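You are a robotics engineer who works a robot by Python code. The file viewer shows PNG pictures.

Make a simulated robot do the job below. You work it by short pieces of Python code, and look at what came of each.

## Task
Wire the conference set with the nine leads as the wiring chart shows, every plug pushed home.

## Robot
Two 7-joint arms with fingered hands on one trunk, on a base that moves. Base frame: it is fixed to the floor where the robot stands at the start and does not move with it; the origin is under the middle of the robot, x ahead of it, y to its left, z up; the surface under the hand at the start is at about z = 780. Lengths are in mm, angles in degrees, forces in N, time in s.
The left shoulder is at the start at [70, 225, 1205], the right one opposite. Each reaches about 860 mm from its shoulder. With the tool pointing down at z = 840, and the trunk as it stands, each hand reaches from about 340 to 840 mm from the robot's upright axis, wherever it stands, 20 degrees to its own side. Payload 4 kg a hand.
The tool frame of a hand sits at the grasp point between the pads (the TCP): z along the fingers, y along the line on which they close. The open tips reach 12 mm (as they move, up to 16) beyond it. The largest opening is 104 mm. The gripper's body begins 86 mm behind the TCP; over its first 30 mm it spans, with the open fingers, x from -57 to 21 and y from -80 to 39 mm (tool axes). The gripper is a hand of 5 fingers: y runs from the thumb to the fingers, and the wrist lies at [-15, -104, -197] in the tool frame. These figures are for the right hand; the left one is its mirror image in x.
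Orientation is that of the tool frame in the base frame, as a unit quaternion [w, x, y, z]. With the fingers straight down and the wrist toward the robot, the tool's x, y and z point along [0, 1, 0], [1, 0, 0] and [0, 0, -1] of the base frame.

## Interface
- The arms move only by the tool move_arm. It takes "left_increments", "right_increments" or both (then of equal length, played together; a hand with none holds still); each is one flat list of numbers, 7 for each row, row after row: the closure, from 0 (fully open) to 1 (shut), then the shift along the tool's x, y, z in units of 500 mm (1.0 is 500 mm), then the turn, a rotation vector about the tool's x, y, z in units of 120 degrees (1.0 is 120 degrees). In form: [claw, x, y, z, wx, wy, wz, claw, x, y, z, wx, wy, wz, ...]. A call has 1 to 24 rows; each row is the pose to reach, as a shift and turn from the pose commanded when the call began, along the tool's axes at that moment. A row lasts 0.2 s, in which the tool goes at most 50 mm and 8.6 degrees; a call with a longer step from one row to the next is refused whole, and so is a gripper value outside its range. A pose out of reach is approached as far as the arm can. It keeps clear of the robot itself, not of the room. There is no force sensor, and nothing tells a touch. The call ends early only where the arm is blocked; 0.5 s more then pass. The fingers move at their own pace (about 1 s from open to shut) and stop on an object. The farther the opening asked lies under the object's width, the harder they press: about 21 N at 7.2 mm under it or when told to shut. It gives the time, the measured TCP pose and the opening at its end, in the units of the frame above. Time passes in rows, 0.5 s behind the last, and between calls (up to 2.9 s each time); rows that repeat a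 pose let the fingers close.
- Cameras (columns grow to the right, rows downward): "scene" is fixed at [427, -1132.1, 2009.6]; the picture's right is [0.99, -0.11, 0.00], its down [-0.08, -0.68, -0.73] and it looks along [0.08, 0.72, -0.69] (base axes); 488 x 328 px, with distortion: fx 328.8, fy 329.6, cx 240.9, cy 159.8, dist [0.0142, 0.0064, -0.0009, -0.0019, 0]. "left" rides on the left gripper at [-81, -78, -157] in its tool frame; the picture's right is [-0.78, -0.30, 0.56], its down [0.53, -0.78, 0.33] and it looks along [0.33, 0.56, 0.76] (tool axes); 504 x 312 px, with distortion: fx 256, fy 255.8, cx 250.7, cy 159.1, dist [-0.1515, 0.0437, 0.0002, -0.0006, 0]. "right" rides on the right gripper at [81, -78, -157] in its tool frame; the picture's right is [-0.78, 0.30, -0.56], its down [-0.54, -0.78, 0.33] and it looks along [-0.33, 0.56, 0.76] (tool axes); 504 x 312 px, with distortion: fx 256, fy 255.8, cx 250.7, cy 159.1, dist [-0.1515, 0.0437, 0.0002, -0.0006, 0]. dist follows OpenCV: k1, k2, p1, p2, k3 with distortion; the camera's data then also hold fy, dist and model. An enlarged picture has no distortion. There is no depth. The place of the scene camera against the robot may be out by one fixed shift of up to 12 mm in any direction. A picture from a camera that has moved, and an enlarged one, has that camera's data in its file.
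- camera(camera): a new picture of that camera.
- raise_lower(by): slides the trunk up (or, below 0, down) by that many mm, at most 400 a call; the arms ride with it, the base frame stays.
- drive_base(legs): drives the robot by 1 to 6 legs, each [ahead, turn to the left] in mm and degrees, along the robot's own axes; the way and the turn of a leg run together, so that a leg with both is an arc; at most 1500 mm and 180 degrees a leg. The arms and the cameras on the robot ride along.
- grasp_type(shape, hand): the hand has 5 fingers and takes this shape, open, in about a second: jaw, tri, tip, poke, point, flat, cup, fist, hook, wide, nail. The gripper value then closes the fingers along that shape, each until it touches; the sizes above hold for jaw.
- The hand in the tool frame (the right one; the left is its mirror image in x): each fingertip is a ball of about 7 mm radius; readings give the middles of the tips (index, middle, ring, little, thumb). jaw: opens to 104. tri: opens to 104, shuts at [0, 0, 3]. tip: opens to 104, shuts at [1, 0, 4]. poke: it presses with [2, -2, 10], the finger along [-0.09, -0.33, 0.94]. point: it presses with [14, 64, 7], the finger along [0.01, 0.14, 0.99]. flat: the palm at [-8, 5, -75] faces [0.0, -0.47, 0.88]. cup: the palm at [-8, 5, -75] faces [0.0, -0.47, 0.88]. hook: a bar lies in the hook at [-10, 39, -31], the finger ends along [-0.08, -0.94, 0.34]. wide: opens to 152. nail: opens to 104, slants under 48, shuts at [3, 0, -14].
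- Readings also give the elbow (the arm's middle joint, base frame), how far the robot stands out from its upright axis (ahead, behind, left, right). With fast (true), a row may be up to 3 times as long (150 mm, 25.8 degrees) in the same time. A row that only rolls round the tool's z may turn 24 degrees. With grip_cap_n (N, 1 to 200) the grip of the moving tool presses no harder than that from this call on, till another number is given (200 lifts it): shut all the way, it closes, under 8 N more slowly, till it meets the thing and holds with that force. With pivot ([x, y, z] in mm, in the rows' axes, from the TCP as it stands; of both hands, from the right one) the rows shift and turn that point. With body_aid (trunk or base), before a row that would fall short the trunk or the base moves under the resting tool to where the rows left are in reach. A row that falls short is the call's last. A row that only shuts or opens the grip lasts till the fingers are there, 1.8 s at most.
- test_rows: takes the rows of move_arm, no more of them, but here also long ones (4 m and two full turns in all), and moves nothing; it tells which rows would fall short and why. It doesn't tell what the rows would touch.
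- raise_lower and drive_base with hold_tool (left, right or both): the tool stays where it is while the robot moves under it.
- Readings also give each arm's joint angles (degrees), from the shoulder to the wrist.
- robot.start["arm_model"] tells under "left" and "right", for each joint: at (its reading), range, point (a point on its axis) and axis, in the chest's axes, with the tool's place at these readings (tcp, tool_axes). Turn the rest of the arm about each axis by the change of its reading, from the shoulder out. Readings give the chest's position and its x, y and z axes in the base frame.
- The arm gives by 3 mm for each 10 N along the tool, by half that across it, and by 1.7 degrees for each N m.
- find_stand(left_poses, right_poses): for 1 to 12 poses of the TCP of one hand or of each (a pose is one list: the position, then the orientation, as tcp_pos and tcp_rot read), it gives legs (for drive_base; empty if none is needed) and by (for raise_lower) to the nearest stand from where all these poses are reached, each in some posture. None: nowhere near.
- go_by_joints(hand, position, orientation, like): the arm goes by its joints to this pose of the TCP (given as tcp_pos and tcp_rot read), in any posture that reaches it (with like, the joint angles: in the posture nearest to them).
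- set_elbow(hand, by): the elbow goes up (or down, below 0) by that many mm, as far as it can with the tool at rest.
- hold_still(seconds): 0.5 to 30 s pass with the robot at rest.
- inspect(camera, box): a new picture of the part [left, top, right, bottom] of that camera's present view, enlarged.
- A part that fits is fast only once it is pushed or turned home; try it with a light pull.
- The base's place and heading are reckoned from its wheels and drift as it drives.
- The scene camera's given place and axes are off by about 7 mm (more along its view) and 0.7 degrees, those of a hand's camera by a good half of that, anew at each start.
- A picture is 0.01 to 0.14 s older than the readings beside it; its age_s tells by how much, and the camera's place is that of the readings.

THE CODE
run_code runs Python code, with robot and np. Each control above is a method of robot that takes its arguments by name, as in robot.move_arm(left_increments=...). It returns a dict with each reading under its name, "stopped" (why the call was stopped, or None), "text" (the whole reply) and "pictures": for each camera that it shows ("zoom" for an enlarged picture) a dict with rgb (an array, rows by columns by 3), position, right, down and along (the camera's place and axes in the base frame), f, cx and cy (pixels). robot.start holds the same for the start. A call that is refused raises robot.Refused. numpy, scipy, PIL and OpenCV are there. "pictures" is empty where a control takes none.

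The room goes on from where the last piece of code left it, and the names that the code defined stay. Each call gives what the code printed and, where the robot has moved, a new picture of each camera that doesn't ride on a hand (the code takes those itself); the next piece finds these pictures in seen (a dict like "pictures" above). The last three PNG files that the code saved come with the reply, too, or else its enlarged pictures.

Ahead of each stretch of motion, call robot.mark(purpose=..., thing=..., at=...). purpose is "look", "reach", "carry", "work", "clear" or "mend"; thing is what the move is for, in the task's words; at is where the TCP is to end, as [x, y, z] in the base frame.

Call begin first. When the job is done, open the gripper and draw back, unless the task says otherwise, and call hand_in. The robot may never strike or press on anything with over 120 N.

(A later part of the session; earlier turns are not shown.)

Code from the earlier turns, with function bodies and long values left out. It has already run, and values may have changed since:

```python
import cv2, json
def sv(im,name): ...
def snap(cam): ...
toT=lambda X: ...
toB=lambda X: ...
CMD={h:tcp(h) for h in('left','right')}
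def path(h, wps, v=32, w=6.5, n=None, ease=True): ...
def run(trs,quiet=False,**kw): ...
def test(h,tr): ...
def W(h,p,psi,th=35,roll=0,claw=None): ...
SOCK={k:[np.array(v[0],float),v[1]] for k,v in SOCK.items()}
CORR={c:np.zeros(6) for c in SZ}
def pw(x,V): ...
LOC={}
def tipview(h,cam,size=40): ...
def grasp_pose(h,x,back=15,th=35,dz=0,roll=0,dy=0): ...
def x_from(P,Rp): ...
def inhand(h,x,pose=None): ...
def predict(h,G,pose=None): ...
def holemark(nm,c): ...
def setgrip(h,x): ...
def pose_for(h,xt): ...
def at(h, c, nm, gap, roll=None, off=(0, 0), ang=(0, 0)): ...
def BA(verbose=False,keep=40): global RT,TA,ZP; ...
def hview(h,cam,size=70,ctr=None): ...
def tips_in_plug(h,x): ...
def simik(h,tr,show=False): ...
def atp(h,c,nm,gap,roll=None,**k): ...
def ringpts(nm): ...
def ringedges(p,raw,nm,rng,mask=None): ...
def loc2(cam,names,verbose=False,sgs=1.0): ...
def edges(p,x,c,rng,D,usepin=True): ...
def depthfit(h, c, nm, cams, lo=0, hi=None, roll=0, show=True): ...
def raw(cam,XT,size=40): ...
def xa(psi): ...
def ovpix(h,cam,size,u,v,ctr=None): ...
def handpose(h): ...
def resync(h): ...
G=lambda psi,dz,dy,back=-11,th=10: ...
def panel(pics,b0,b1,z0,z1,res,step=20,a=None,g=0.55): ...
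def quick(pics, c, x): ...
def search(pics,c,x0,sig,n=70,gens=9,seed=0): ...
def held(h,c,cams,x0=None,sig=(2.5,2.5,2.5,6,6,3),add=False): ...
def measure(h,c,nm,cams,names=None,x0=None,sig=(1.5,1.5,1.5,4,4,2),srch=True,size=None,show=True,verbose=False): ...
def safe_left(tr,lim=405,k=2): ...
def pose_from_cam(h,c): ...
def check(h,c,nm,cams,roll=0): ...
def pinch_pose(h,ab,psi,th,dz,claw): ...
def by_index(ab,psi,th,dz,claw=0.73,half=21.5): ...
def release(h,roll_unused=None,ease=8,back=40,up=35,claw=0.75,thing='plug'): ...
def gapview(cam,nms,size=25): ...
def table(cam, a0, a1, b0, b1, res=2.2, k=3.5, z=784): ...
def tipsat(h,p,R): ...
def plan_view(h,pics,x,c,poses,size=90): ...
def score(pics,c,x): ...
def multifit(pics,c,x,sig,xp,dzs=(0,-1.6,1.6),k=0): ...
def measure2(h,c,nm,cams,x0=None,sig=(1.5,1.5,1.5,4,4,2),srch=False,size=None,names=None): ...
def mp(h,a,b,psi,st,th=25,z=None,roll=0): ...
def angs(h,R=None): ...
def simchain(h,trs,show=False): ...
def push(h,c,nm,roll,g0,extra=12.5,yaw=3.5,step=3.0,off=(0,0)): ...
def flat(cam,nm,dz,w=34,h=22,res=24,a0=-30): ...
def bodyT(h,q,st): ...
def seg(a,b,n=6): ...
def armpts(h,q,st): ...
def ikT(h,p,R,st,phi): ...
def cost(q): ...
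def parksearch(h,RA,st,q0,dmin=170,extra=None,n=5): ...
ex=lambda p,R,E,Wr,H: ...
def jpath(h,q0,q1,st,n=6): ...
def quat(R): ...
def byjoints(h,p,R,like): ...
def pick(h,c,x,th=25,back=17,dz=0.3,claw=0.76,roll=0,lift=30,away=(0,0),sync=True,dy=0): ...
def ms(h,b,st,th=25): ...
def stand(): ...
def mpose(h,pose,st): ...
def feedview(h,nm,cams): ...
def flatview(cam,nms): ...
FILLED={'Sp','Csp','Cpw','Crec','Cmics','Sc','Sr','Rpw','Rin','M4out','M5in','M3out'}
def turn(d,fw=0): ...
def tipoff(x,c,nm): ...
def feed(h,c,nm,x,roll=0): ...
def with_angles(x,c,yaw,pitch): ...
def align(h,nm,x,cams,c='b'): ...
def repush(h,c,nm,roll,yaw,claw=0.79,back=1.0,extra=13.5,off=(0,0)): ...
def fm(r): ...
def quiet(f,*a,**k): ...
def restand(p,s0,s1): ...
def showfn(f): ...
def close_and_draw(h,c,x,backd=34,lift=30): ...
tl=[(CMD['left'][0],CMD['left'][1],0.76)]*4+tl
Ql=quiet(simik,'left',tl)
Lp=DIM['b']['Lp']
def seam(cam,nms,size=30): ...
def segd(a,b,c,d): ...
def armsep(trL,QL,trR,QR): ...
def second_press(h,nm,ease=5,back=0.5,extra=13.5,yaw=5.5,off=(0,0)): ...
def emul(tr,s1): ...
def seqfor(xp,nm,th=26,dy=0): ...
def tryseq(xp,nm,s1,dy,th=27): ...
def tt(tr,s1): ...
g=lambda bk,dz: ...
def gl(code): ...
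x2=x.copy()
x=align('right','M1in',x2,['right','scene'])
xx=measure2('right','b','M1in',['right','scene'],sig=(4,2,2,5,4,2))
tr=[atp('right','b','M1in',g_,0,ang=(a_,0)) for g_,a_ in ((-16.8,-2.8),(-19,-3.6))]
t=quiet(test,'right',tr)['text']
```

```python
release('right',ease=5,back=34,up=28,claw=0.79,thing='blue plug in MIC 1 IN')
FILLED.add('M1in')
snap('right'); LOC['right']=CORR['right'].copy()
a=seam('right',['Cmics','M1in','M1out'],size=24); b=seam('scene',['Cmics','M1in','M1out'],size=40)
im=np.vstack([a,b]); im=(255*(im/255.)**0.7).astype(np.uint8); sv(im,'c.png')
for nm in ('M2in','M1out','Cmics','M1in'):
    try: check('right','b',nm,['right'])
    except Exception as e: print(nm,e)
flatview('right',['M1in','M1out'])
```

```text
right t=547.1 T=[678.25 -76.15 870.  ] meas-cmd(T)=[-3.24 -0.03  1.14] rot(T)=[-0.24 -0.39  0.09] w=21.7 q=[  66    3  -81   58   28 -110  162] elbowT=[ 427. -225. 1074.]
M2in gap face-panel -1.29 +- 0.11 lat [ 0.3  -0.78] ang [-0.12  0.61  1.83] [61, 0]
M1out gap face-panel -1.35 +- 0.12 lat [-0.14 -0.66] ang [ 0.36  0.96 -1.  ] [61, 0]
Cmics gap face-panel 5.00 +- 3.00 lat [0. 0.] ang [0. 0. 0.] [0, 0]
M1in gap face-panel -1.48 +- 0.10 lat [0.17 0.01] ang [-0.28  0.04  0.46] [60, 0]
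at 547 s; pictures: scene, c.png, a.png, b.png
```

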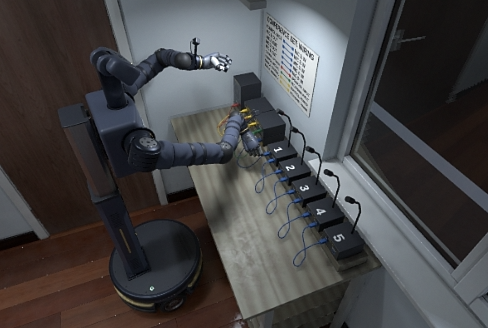

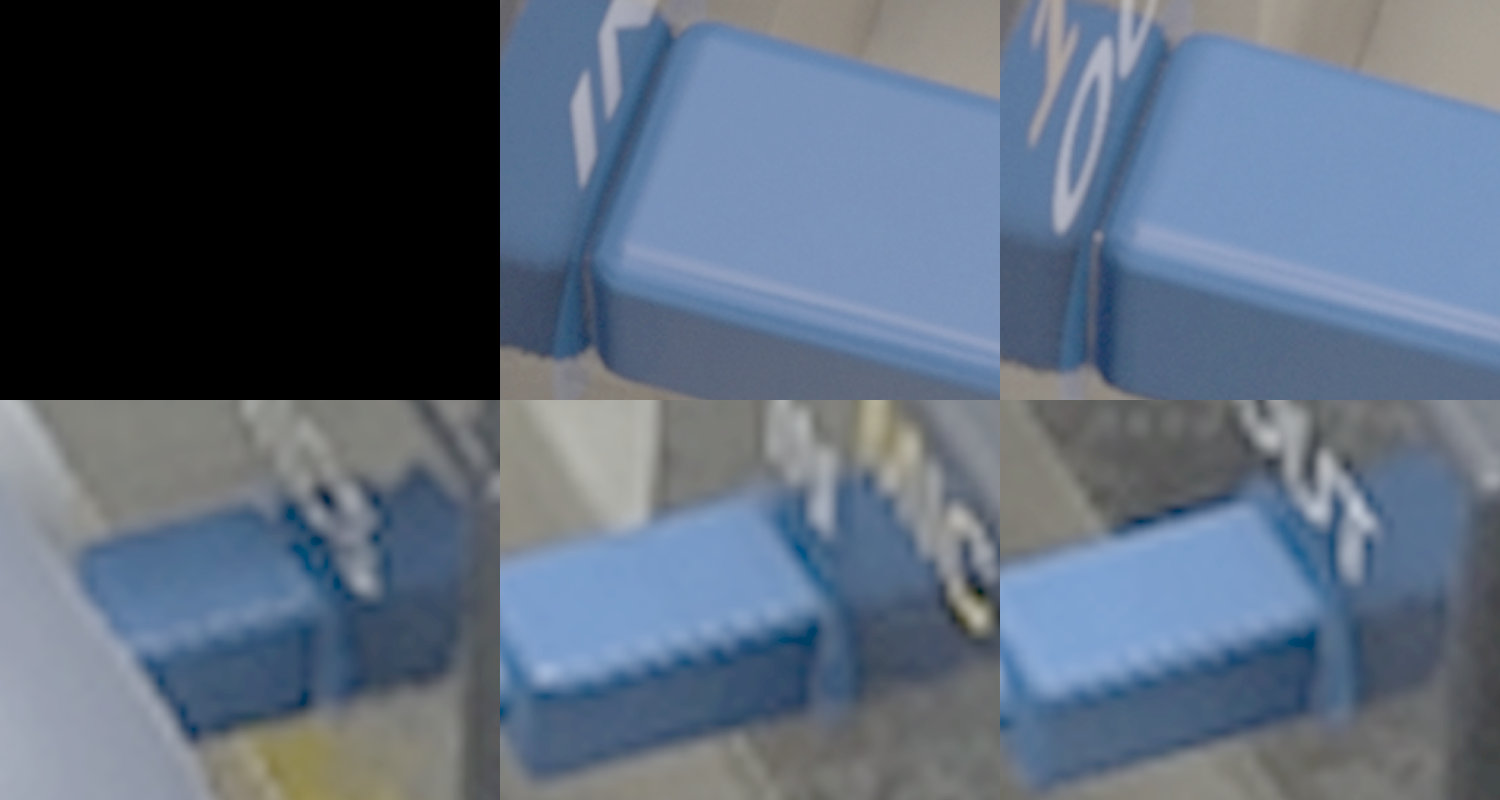

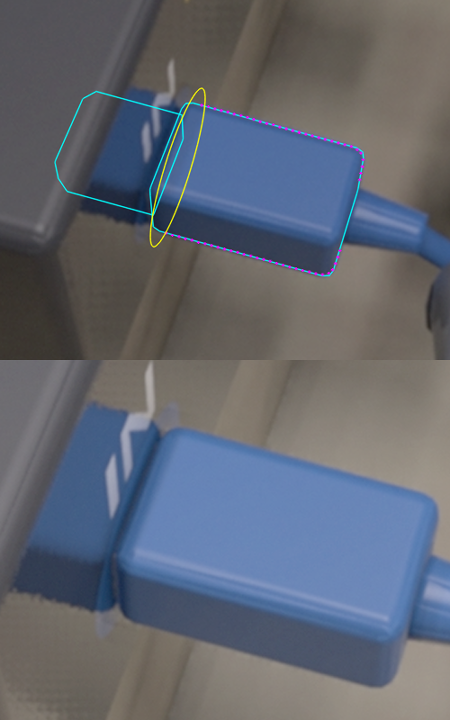

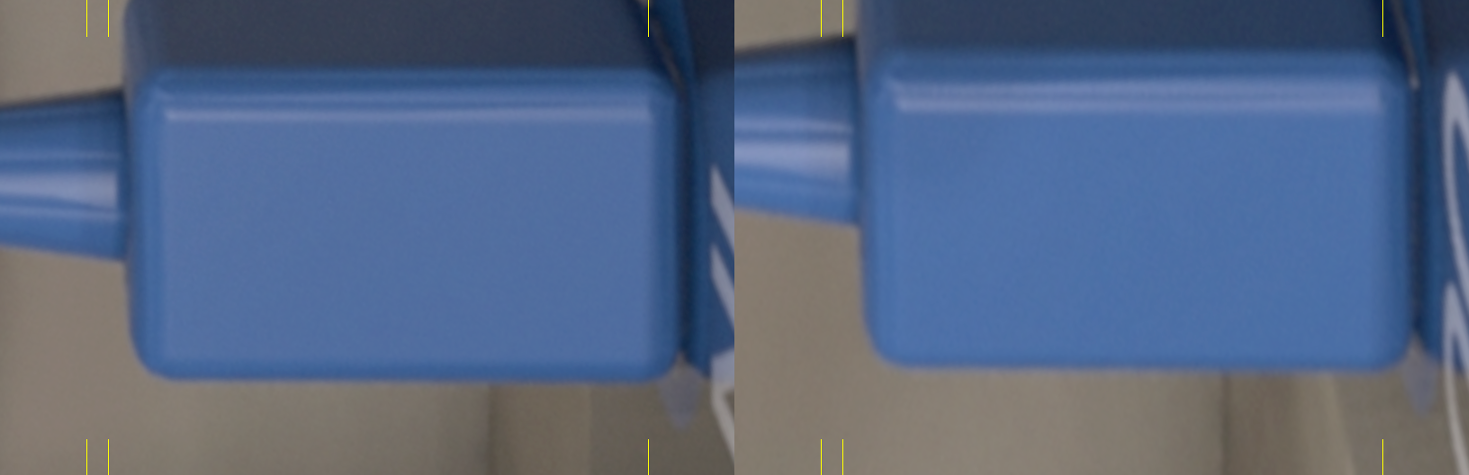

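```python
e_=np.array([500,-190,1010.])
tr=path('right',[W('right',np.array([635,-80,915.]),10,28,0,0.76),W('right',np.array([565,-125,975.]),38,31,0,0.45),W('right',e_,62,35,0,0.0)])
Q=quiet(simik,'right',tr); print(len(tr),Q[:,:7].min(0).round(),Q[:,:7].max(0).round(),Q[-1].round())
t=quiet(test,'right',tr)['text']; print(t[:22]); assert t.startswith('every')
tl=[(CMD['left'][0],CMD['left'][1],float(c_)) for c_ in np.linspace(0.76,0,len(tr))]
Ql=quiet(simik,'left',tl); print(armsep(tl,Ql,tr,Q).round())
```

```text
13 [  67.    5. -102.   62.   30. -113.  134.] [ 90.  70. -83. 146.  39. -74. 164.] [  90.   70. -102.  146.   31.  -74.  134.  298. -556. 1203.  349. -252. 1163.]
right hand would fall 
Traceback (most recent call last):
  File "code291", line 4, in <module>
    t=quiet(test,'right',tr)['text']; print(t[:22]); assert t.startswith('every')
                                                            ~~~~~~~~~~~~^^^^^^^^^
AssertionError
at 547 s; pictures: scene
```

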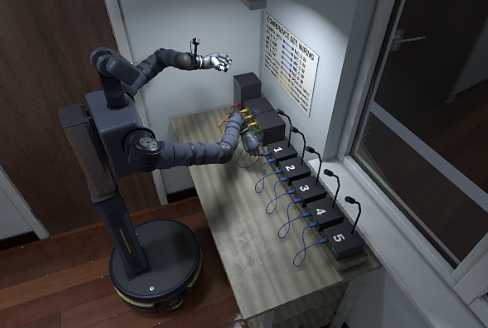

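```python
e_=np.array([525,-230,990.])
tr=path('right',[W('right',np.array([638,-84,912.]),11,28,0,0.76),W('right',np.array([580,-140,965.]),42,30,0,0.45),W('right',e_,78,33,0,0.0)])
Q=quiet(simik,'right',tr); print(len(tr),Q[:,:7].min(0).round(),Q[:,:7].max(0).round(),Q[-1].round())
t=quiet(test,'right',tr)['text']; print(t[:160]); assert t.startswith('every')
tl=[(CMD['left'][0],CMD['left'][1],float(c_)) for c_ in np.linspace(0.76,0,len(tr))]
Ql=quiet(simik,'left',tl); dd_=armsep(tl,Ql,tr,Q); print(dd_.round()); assert dd_.min()>150
robot.mark(purpose='clear',thing='conference set',at=[float(v) for v in toB(e_)])
run({'right':tr,'left':tl})
snap('right'); snap('left'); snap('scene')
r=robot.camera(camera='right'); sv(r['pictures']['right']['rgb'],'a.png')
sv(table('scene',330,800,-760,420,res=1.25,k=6),'b.png')
```

```text
15 [  67.    5. -103.   62.   30. -112.  104.] [ 89.  82. -83. 136.  41. -46. 163.] [  89.   82. -103.  135.   41.  -46.  104.  236. -585. 1202.  398. -326. 1147.]
every row is in reach
right fingertips at the last pose, as now bent (base frame): [[580.0, -107.0, 1003.0], [558.0, -136.0, 1025.0], [555.0, -154.0, 1023.0], [
[250. 238. 226. 216. 209. 209. 215. 227. 241. 259. 278. 299. 323. 342. 352.]
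right t=550.5 T=[ 521.26 -231.23  989.8 ] meas-cmd(T)=[-3.74 -1.23 -0.2 ] rot(T)=[-0.06 -0.01  0.09] w=99.5 q=[ 71  83 -83 135  42 -48 101] elbowT=[ 230. -587. 1189.]
left t=550.5 T=[ 583.04   79.72 1291.  ] meas-cmd(T)=[-2.16  0.41  0.9 ] rot(T)=[0. 0. 0.] w=91.0 q=[ 96  33 -67 121  35 -97 148] elbowT=[ 320.  377. 1241.]
at 551 s; pictures: scene, a.png, b.png
```

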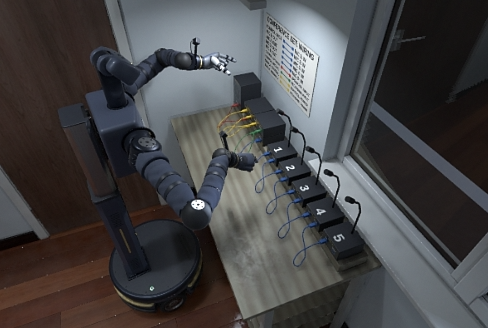

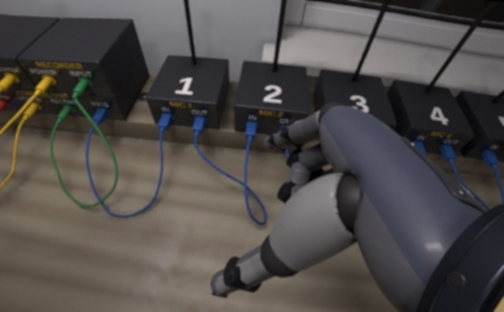

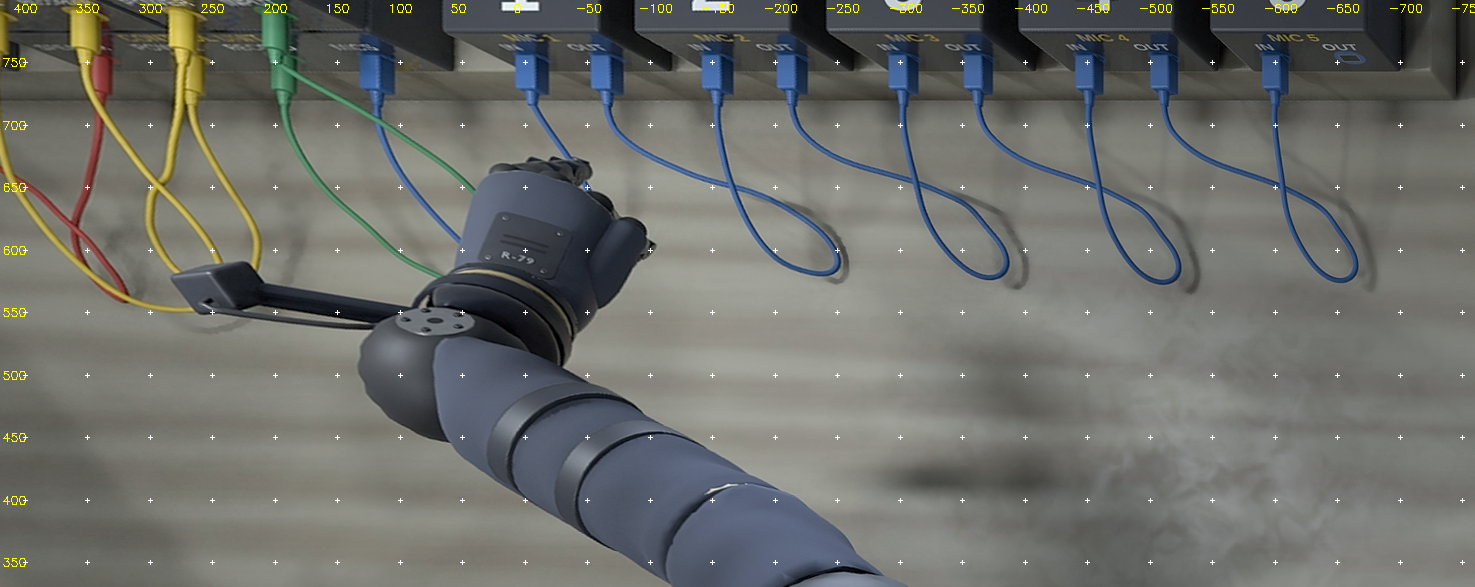

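```python
order=['Sp','Csp','Sc','Cpw','Sr','Rpw','Crec','Rin','Cmics','M1in','M1out','M2in','M2out','M3in','M3out','M4in','M4out','M5in']
tiles=[]
for nm in order:
    t_=raw('scene',SOCK[nm][0]+[-12,0,0],size=62)
    t_=cv2.resize(np.ascontiguousarray(t_),(300,240),interpolation=cv2.INTER_AREA)
    cv2.putText(t_,nm,(4,18),0,0.6,(255,255,0),2); tiles.append(t_)
sv(np.vstack([np.hstack(tiles[i:i+6]) for i in (0,6,12)]),'a.png')
z1=robot.inspect(camera='scene',box=[250,10,340,125])['pictures']['zoom']['rgb']
z2=robot.inspect(camera='scene',box=[205,85,300,170])['pictures']['zoom']['rgb']
h_=660
rs=lambda im_: cv2.resize(np.asarray(im_),(int(im_.shape[1]*h_/im_.shape[0]),h_),interpolation=cv2.INTER_CUBIC)
sv(np.hstack([rs(z1),rs(z2)]),'b.png')
now=robot.camera(camera='scene')['pictures']['scene']['rgb']; st_=robot.start['pictures']['scene']['rgb']
cr=lambda im_: cv2.resize(np.asarray(im_)[40:328,150:420],None,fx=2.8,fy=2.8,interpolation=cv2.INTER_CUBIC)
sv(np.hstack([cr(st_),cr(now)]),'c.png')
```

```text
at 555 s; pictures: a.png, b.png, c.png
```

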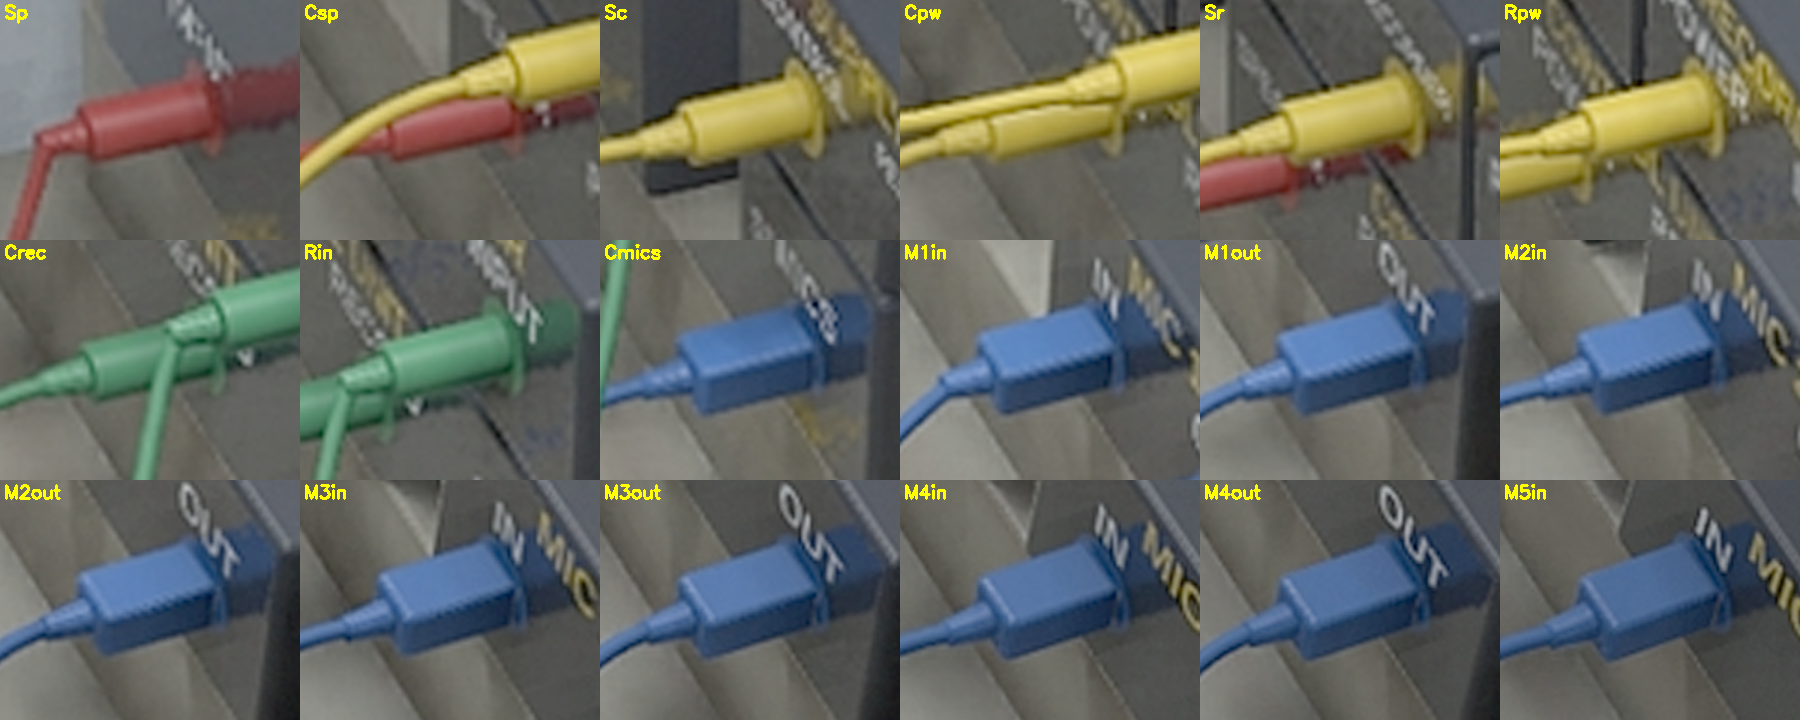

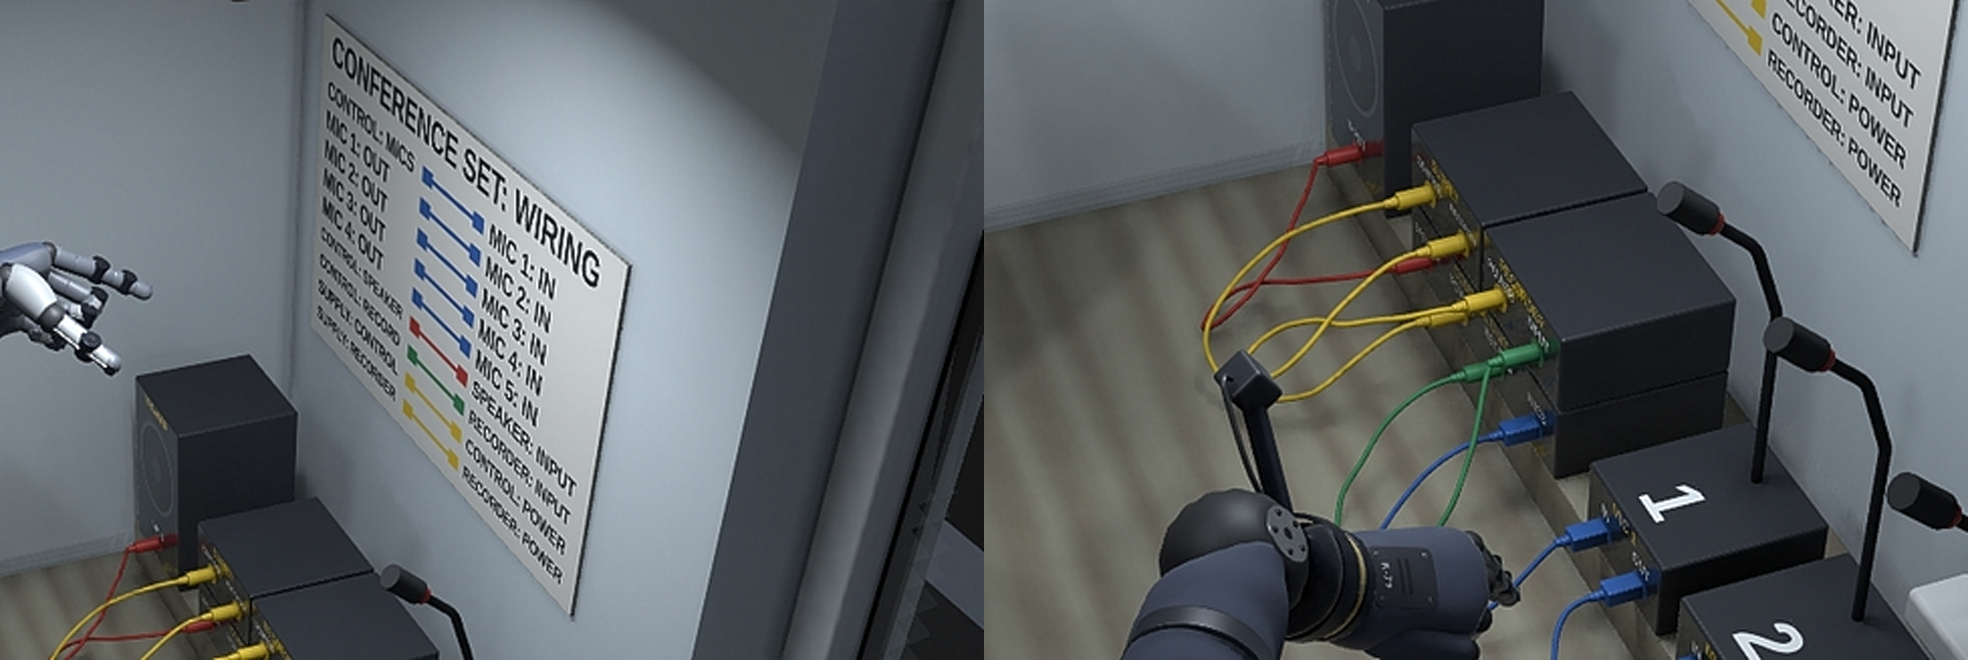

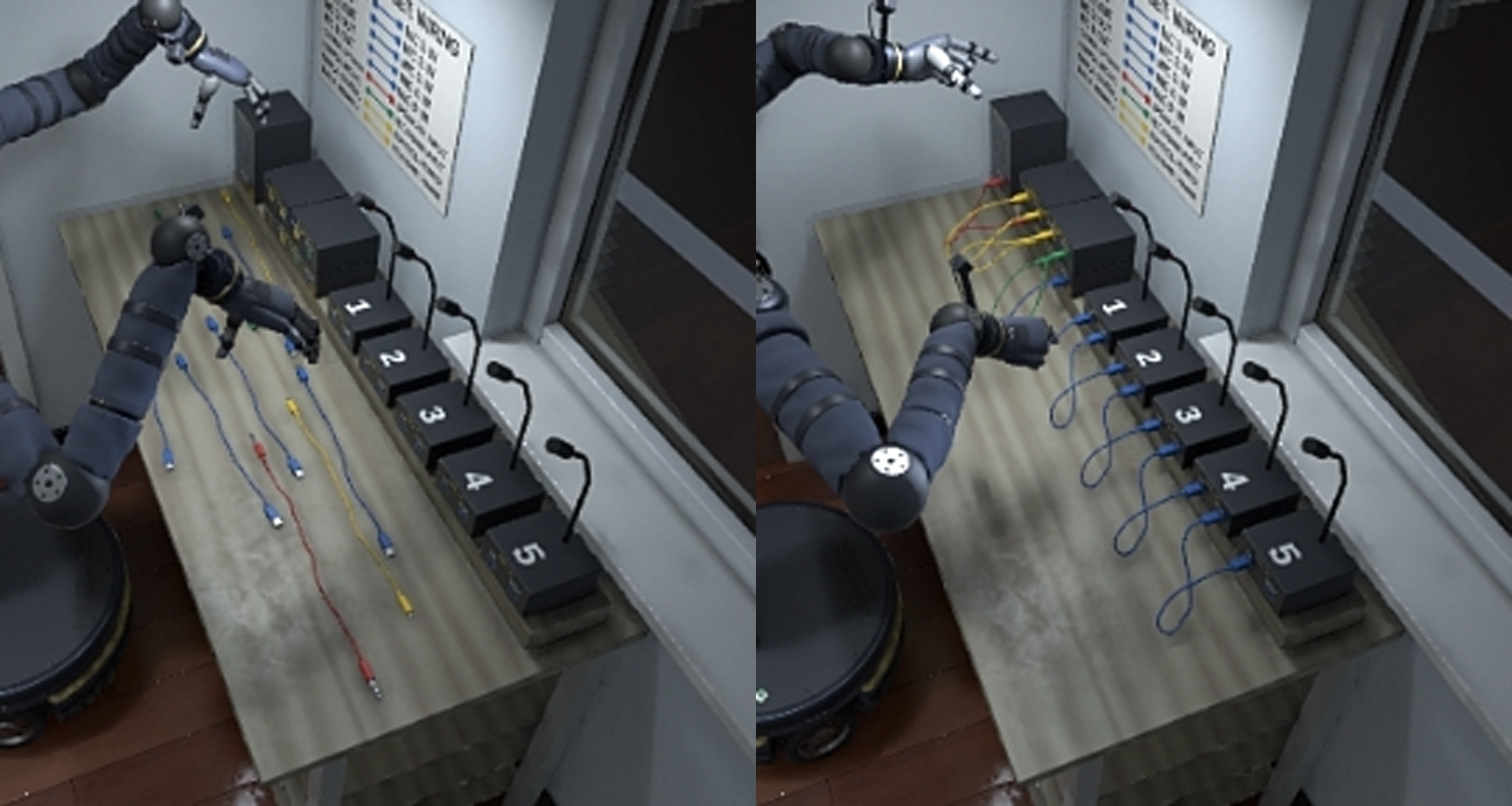

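Request:
hand_in()

```text
Handed in.
```

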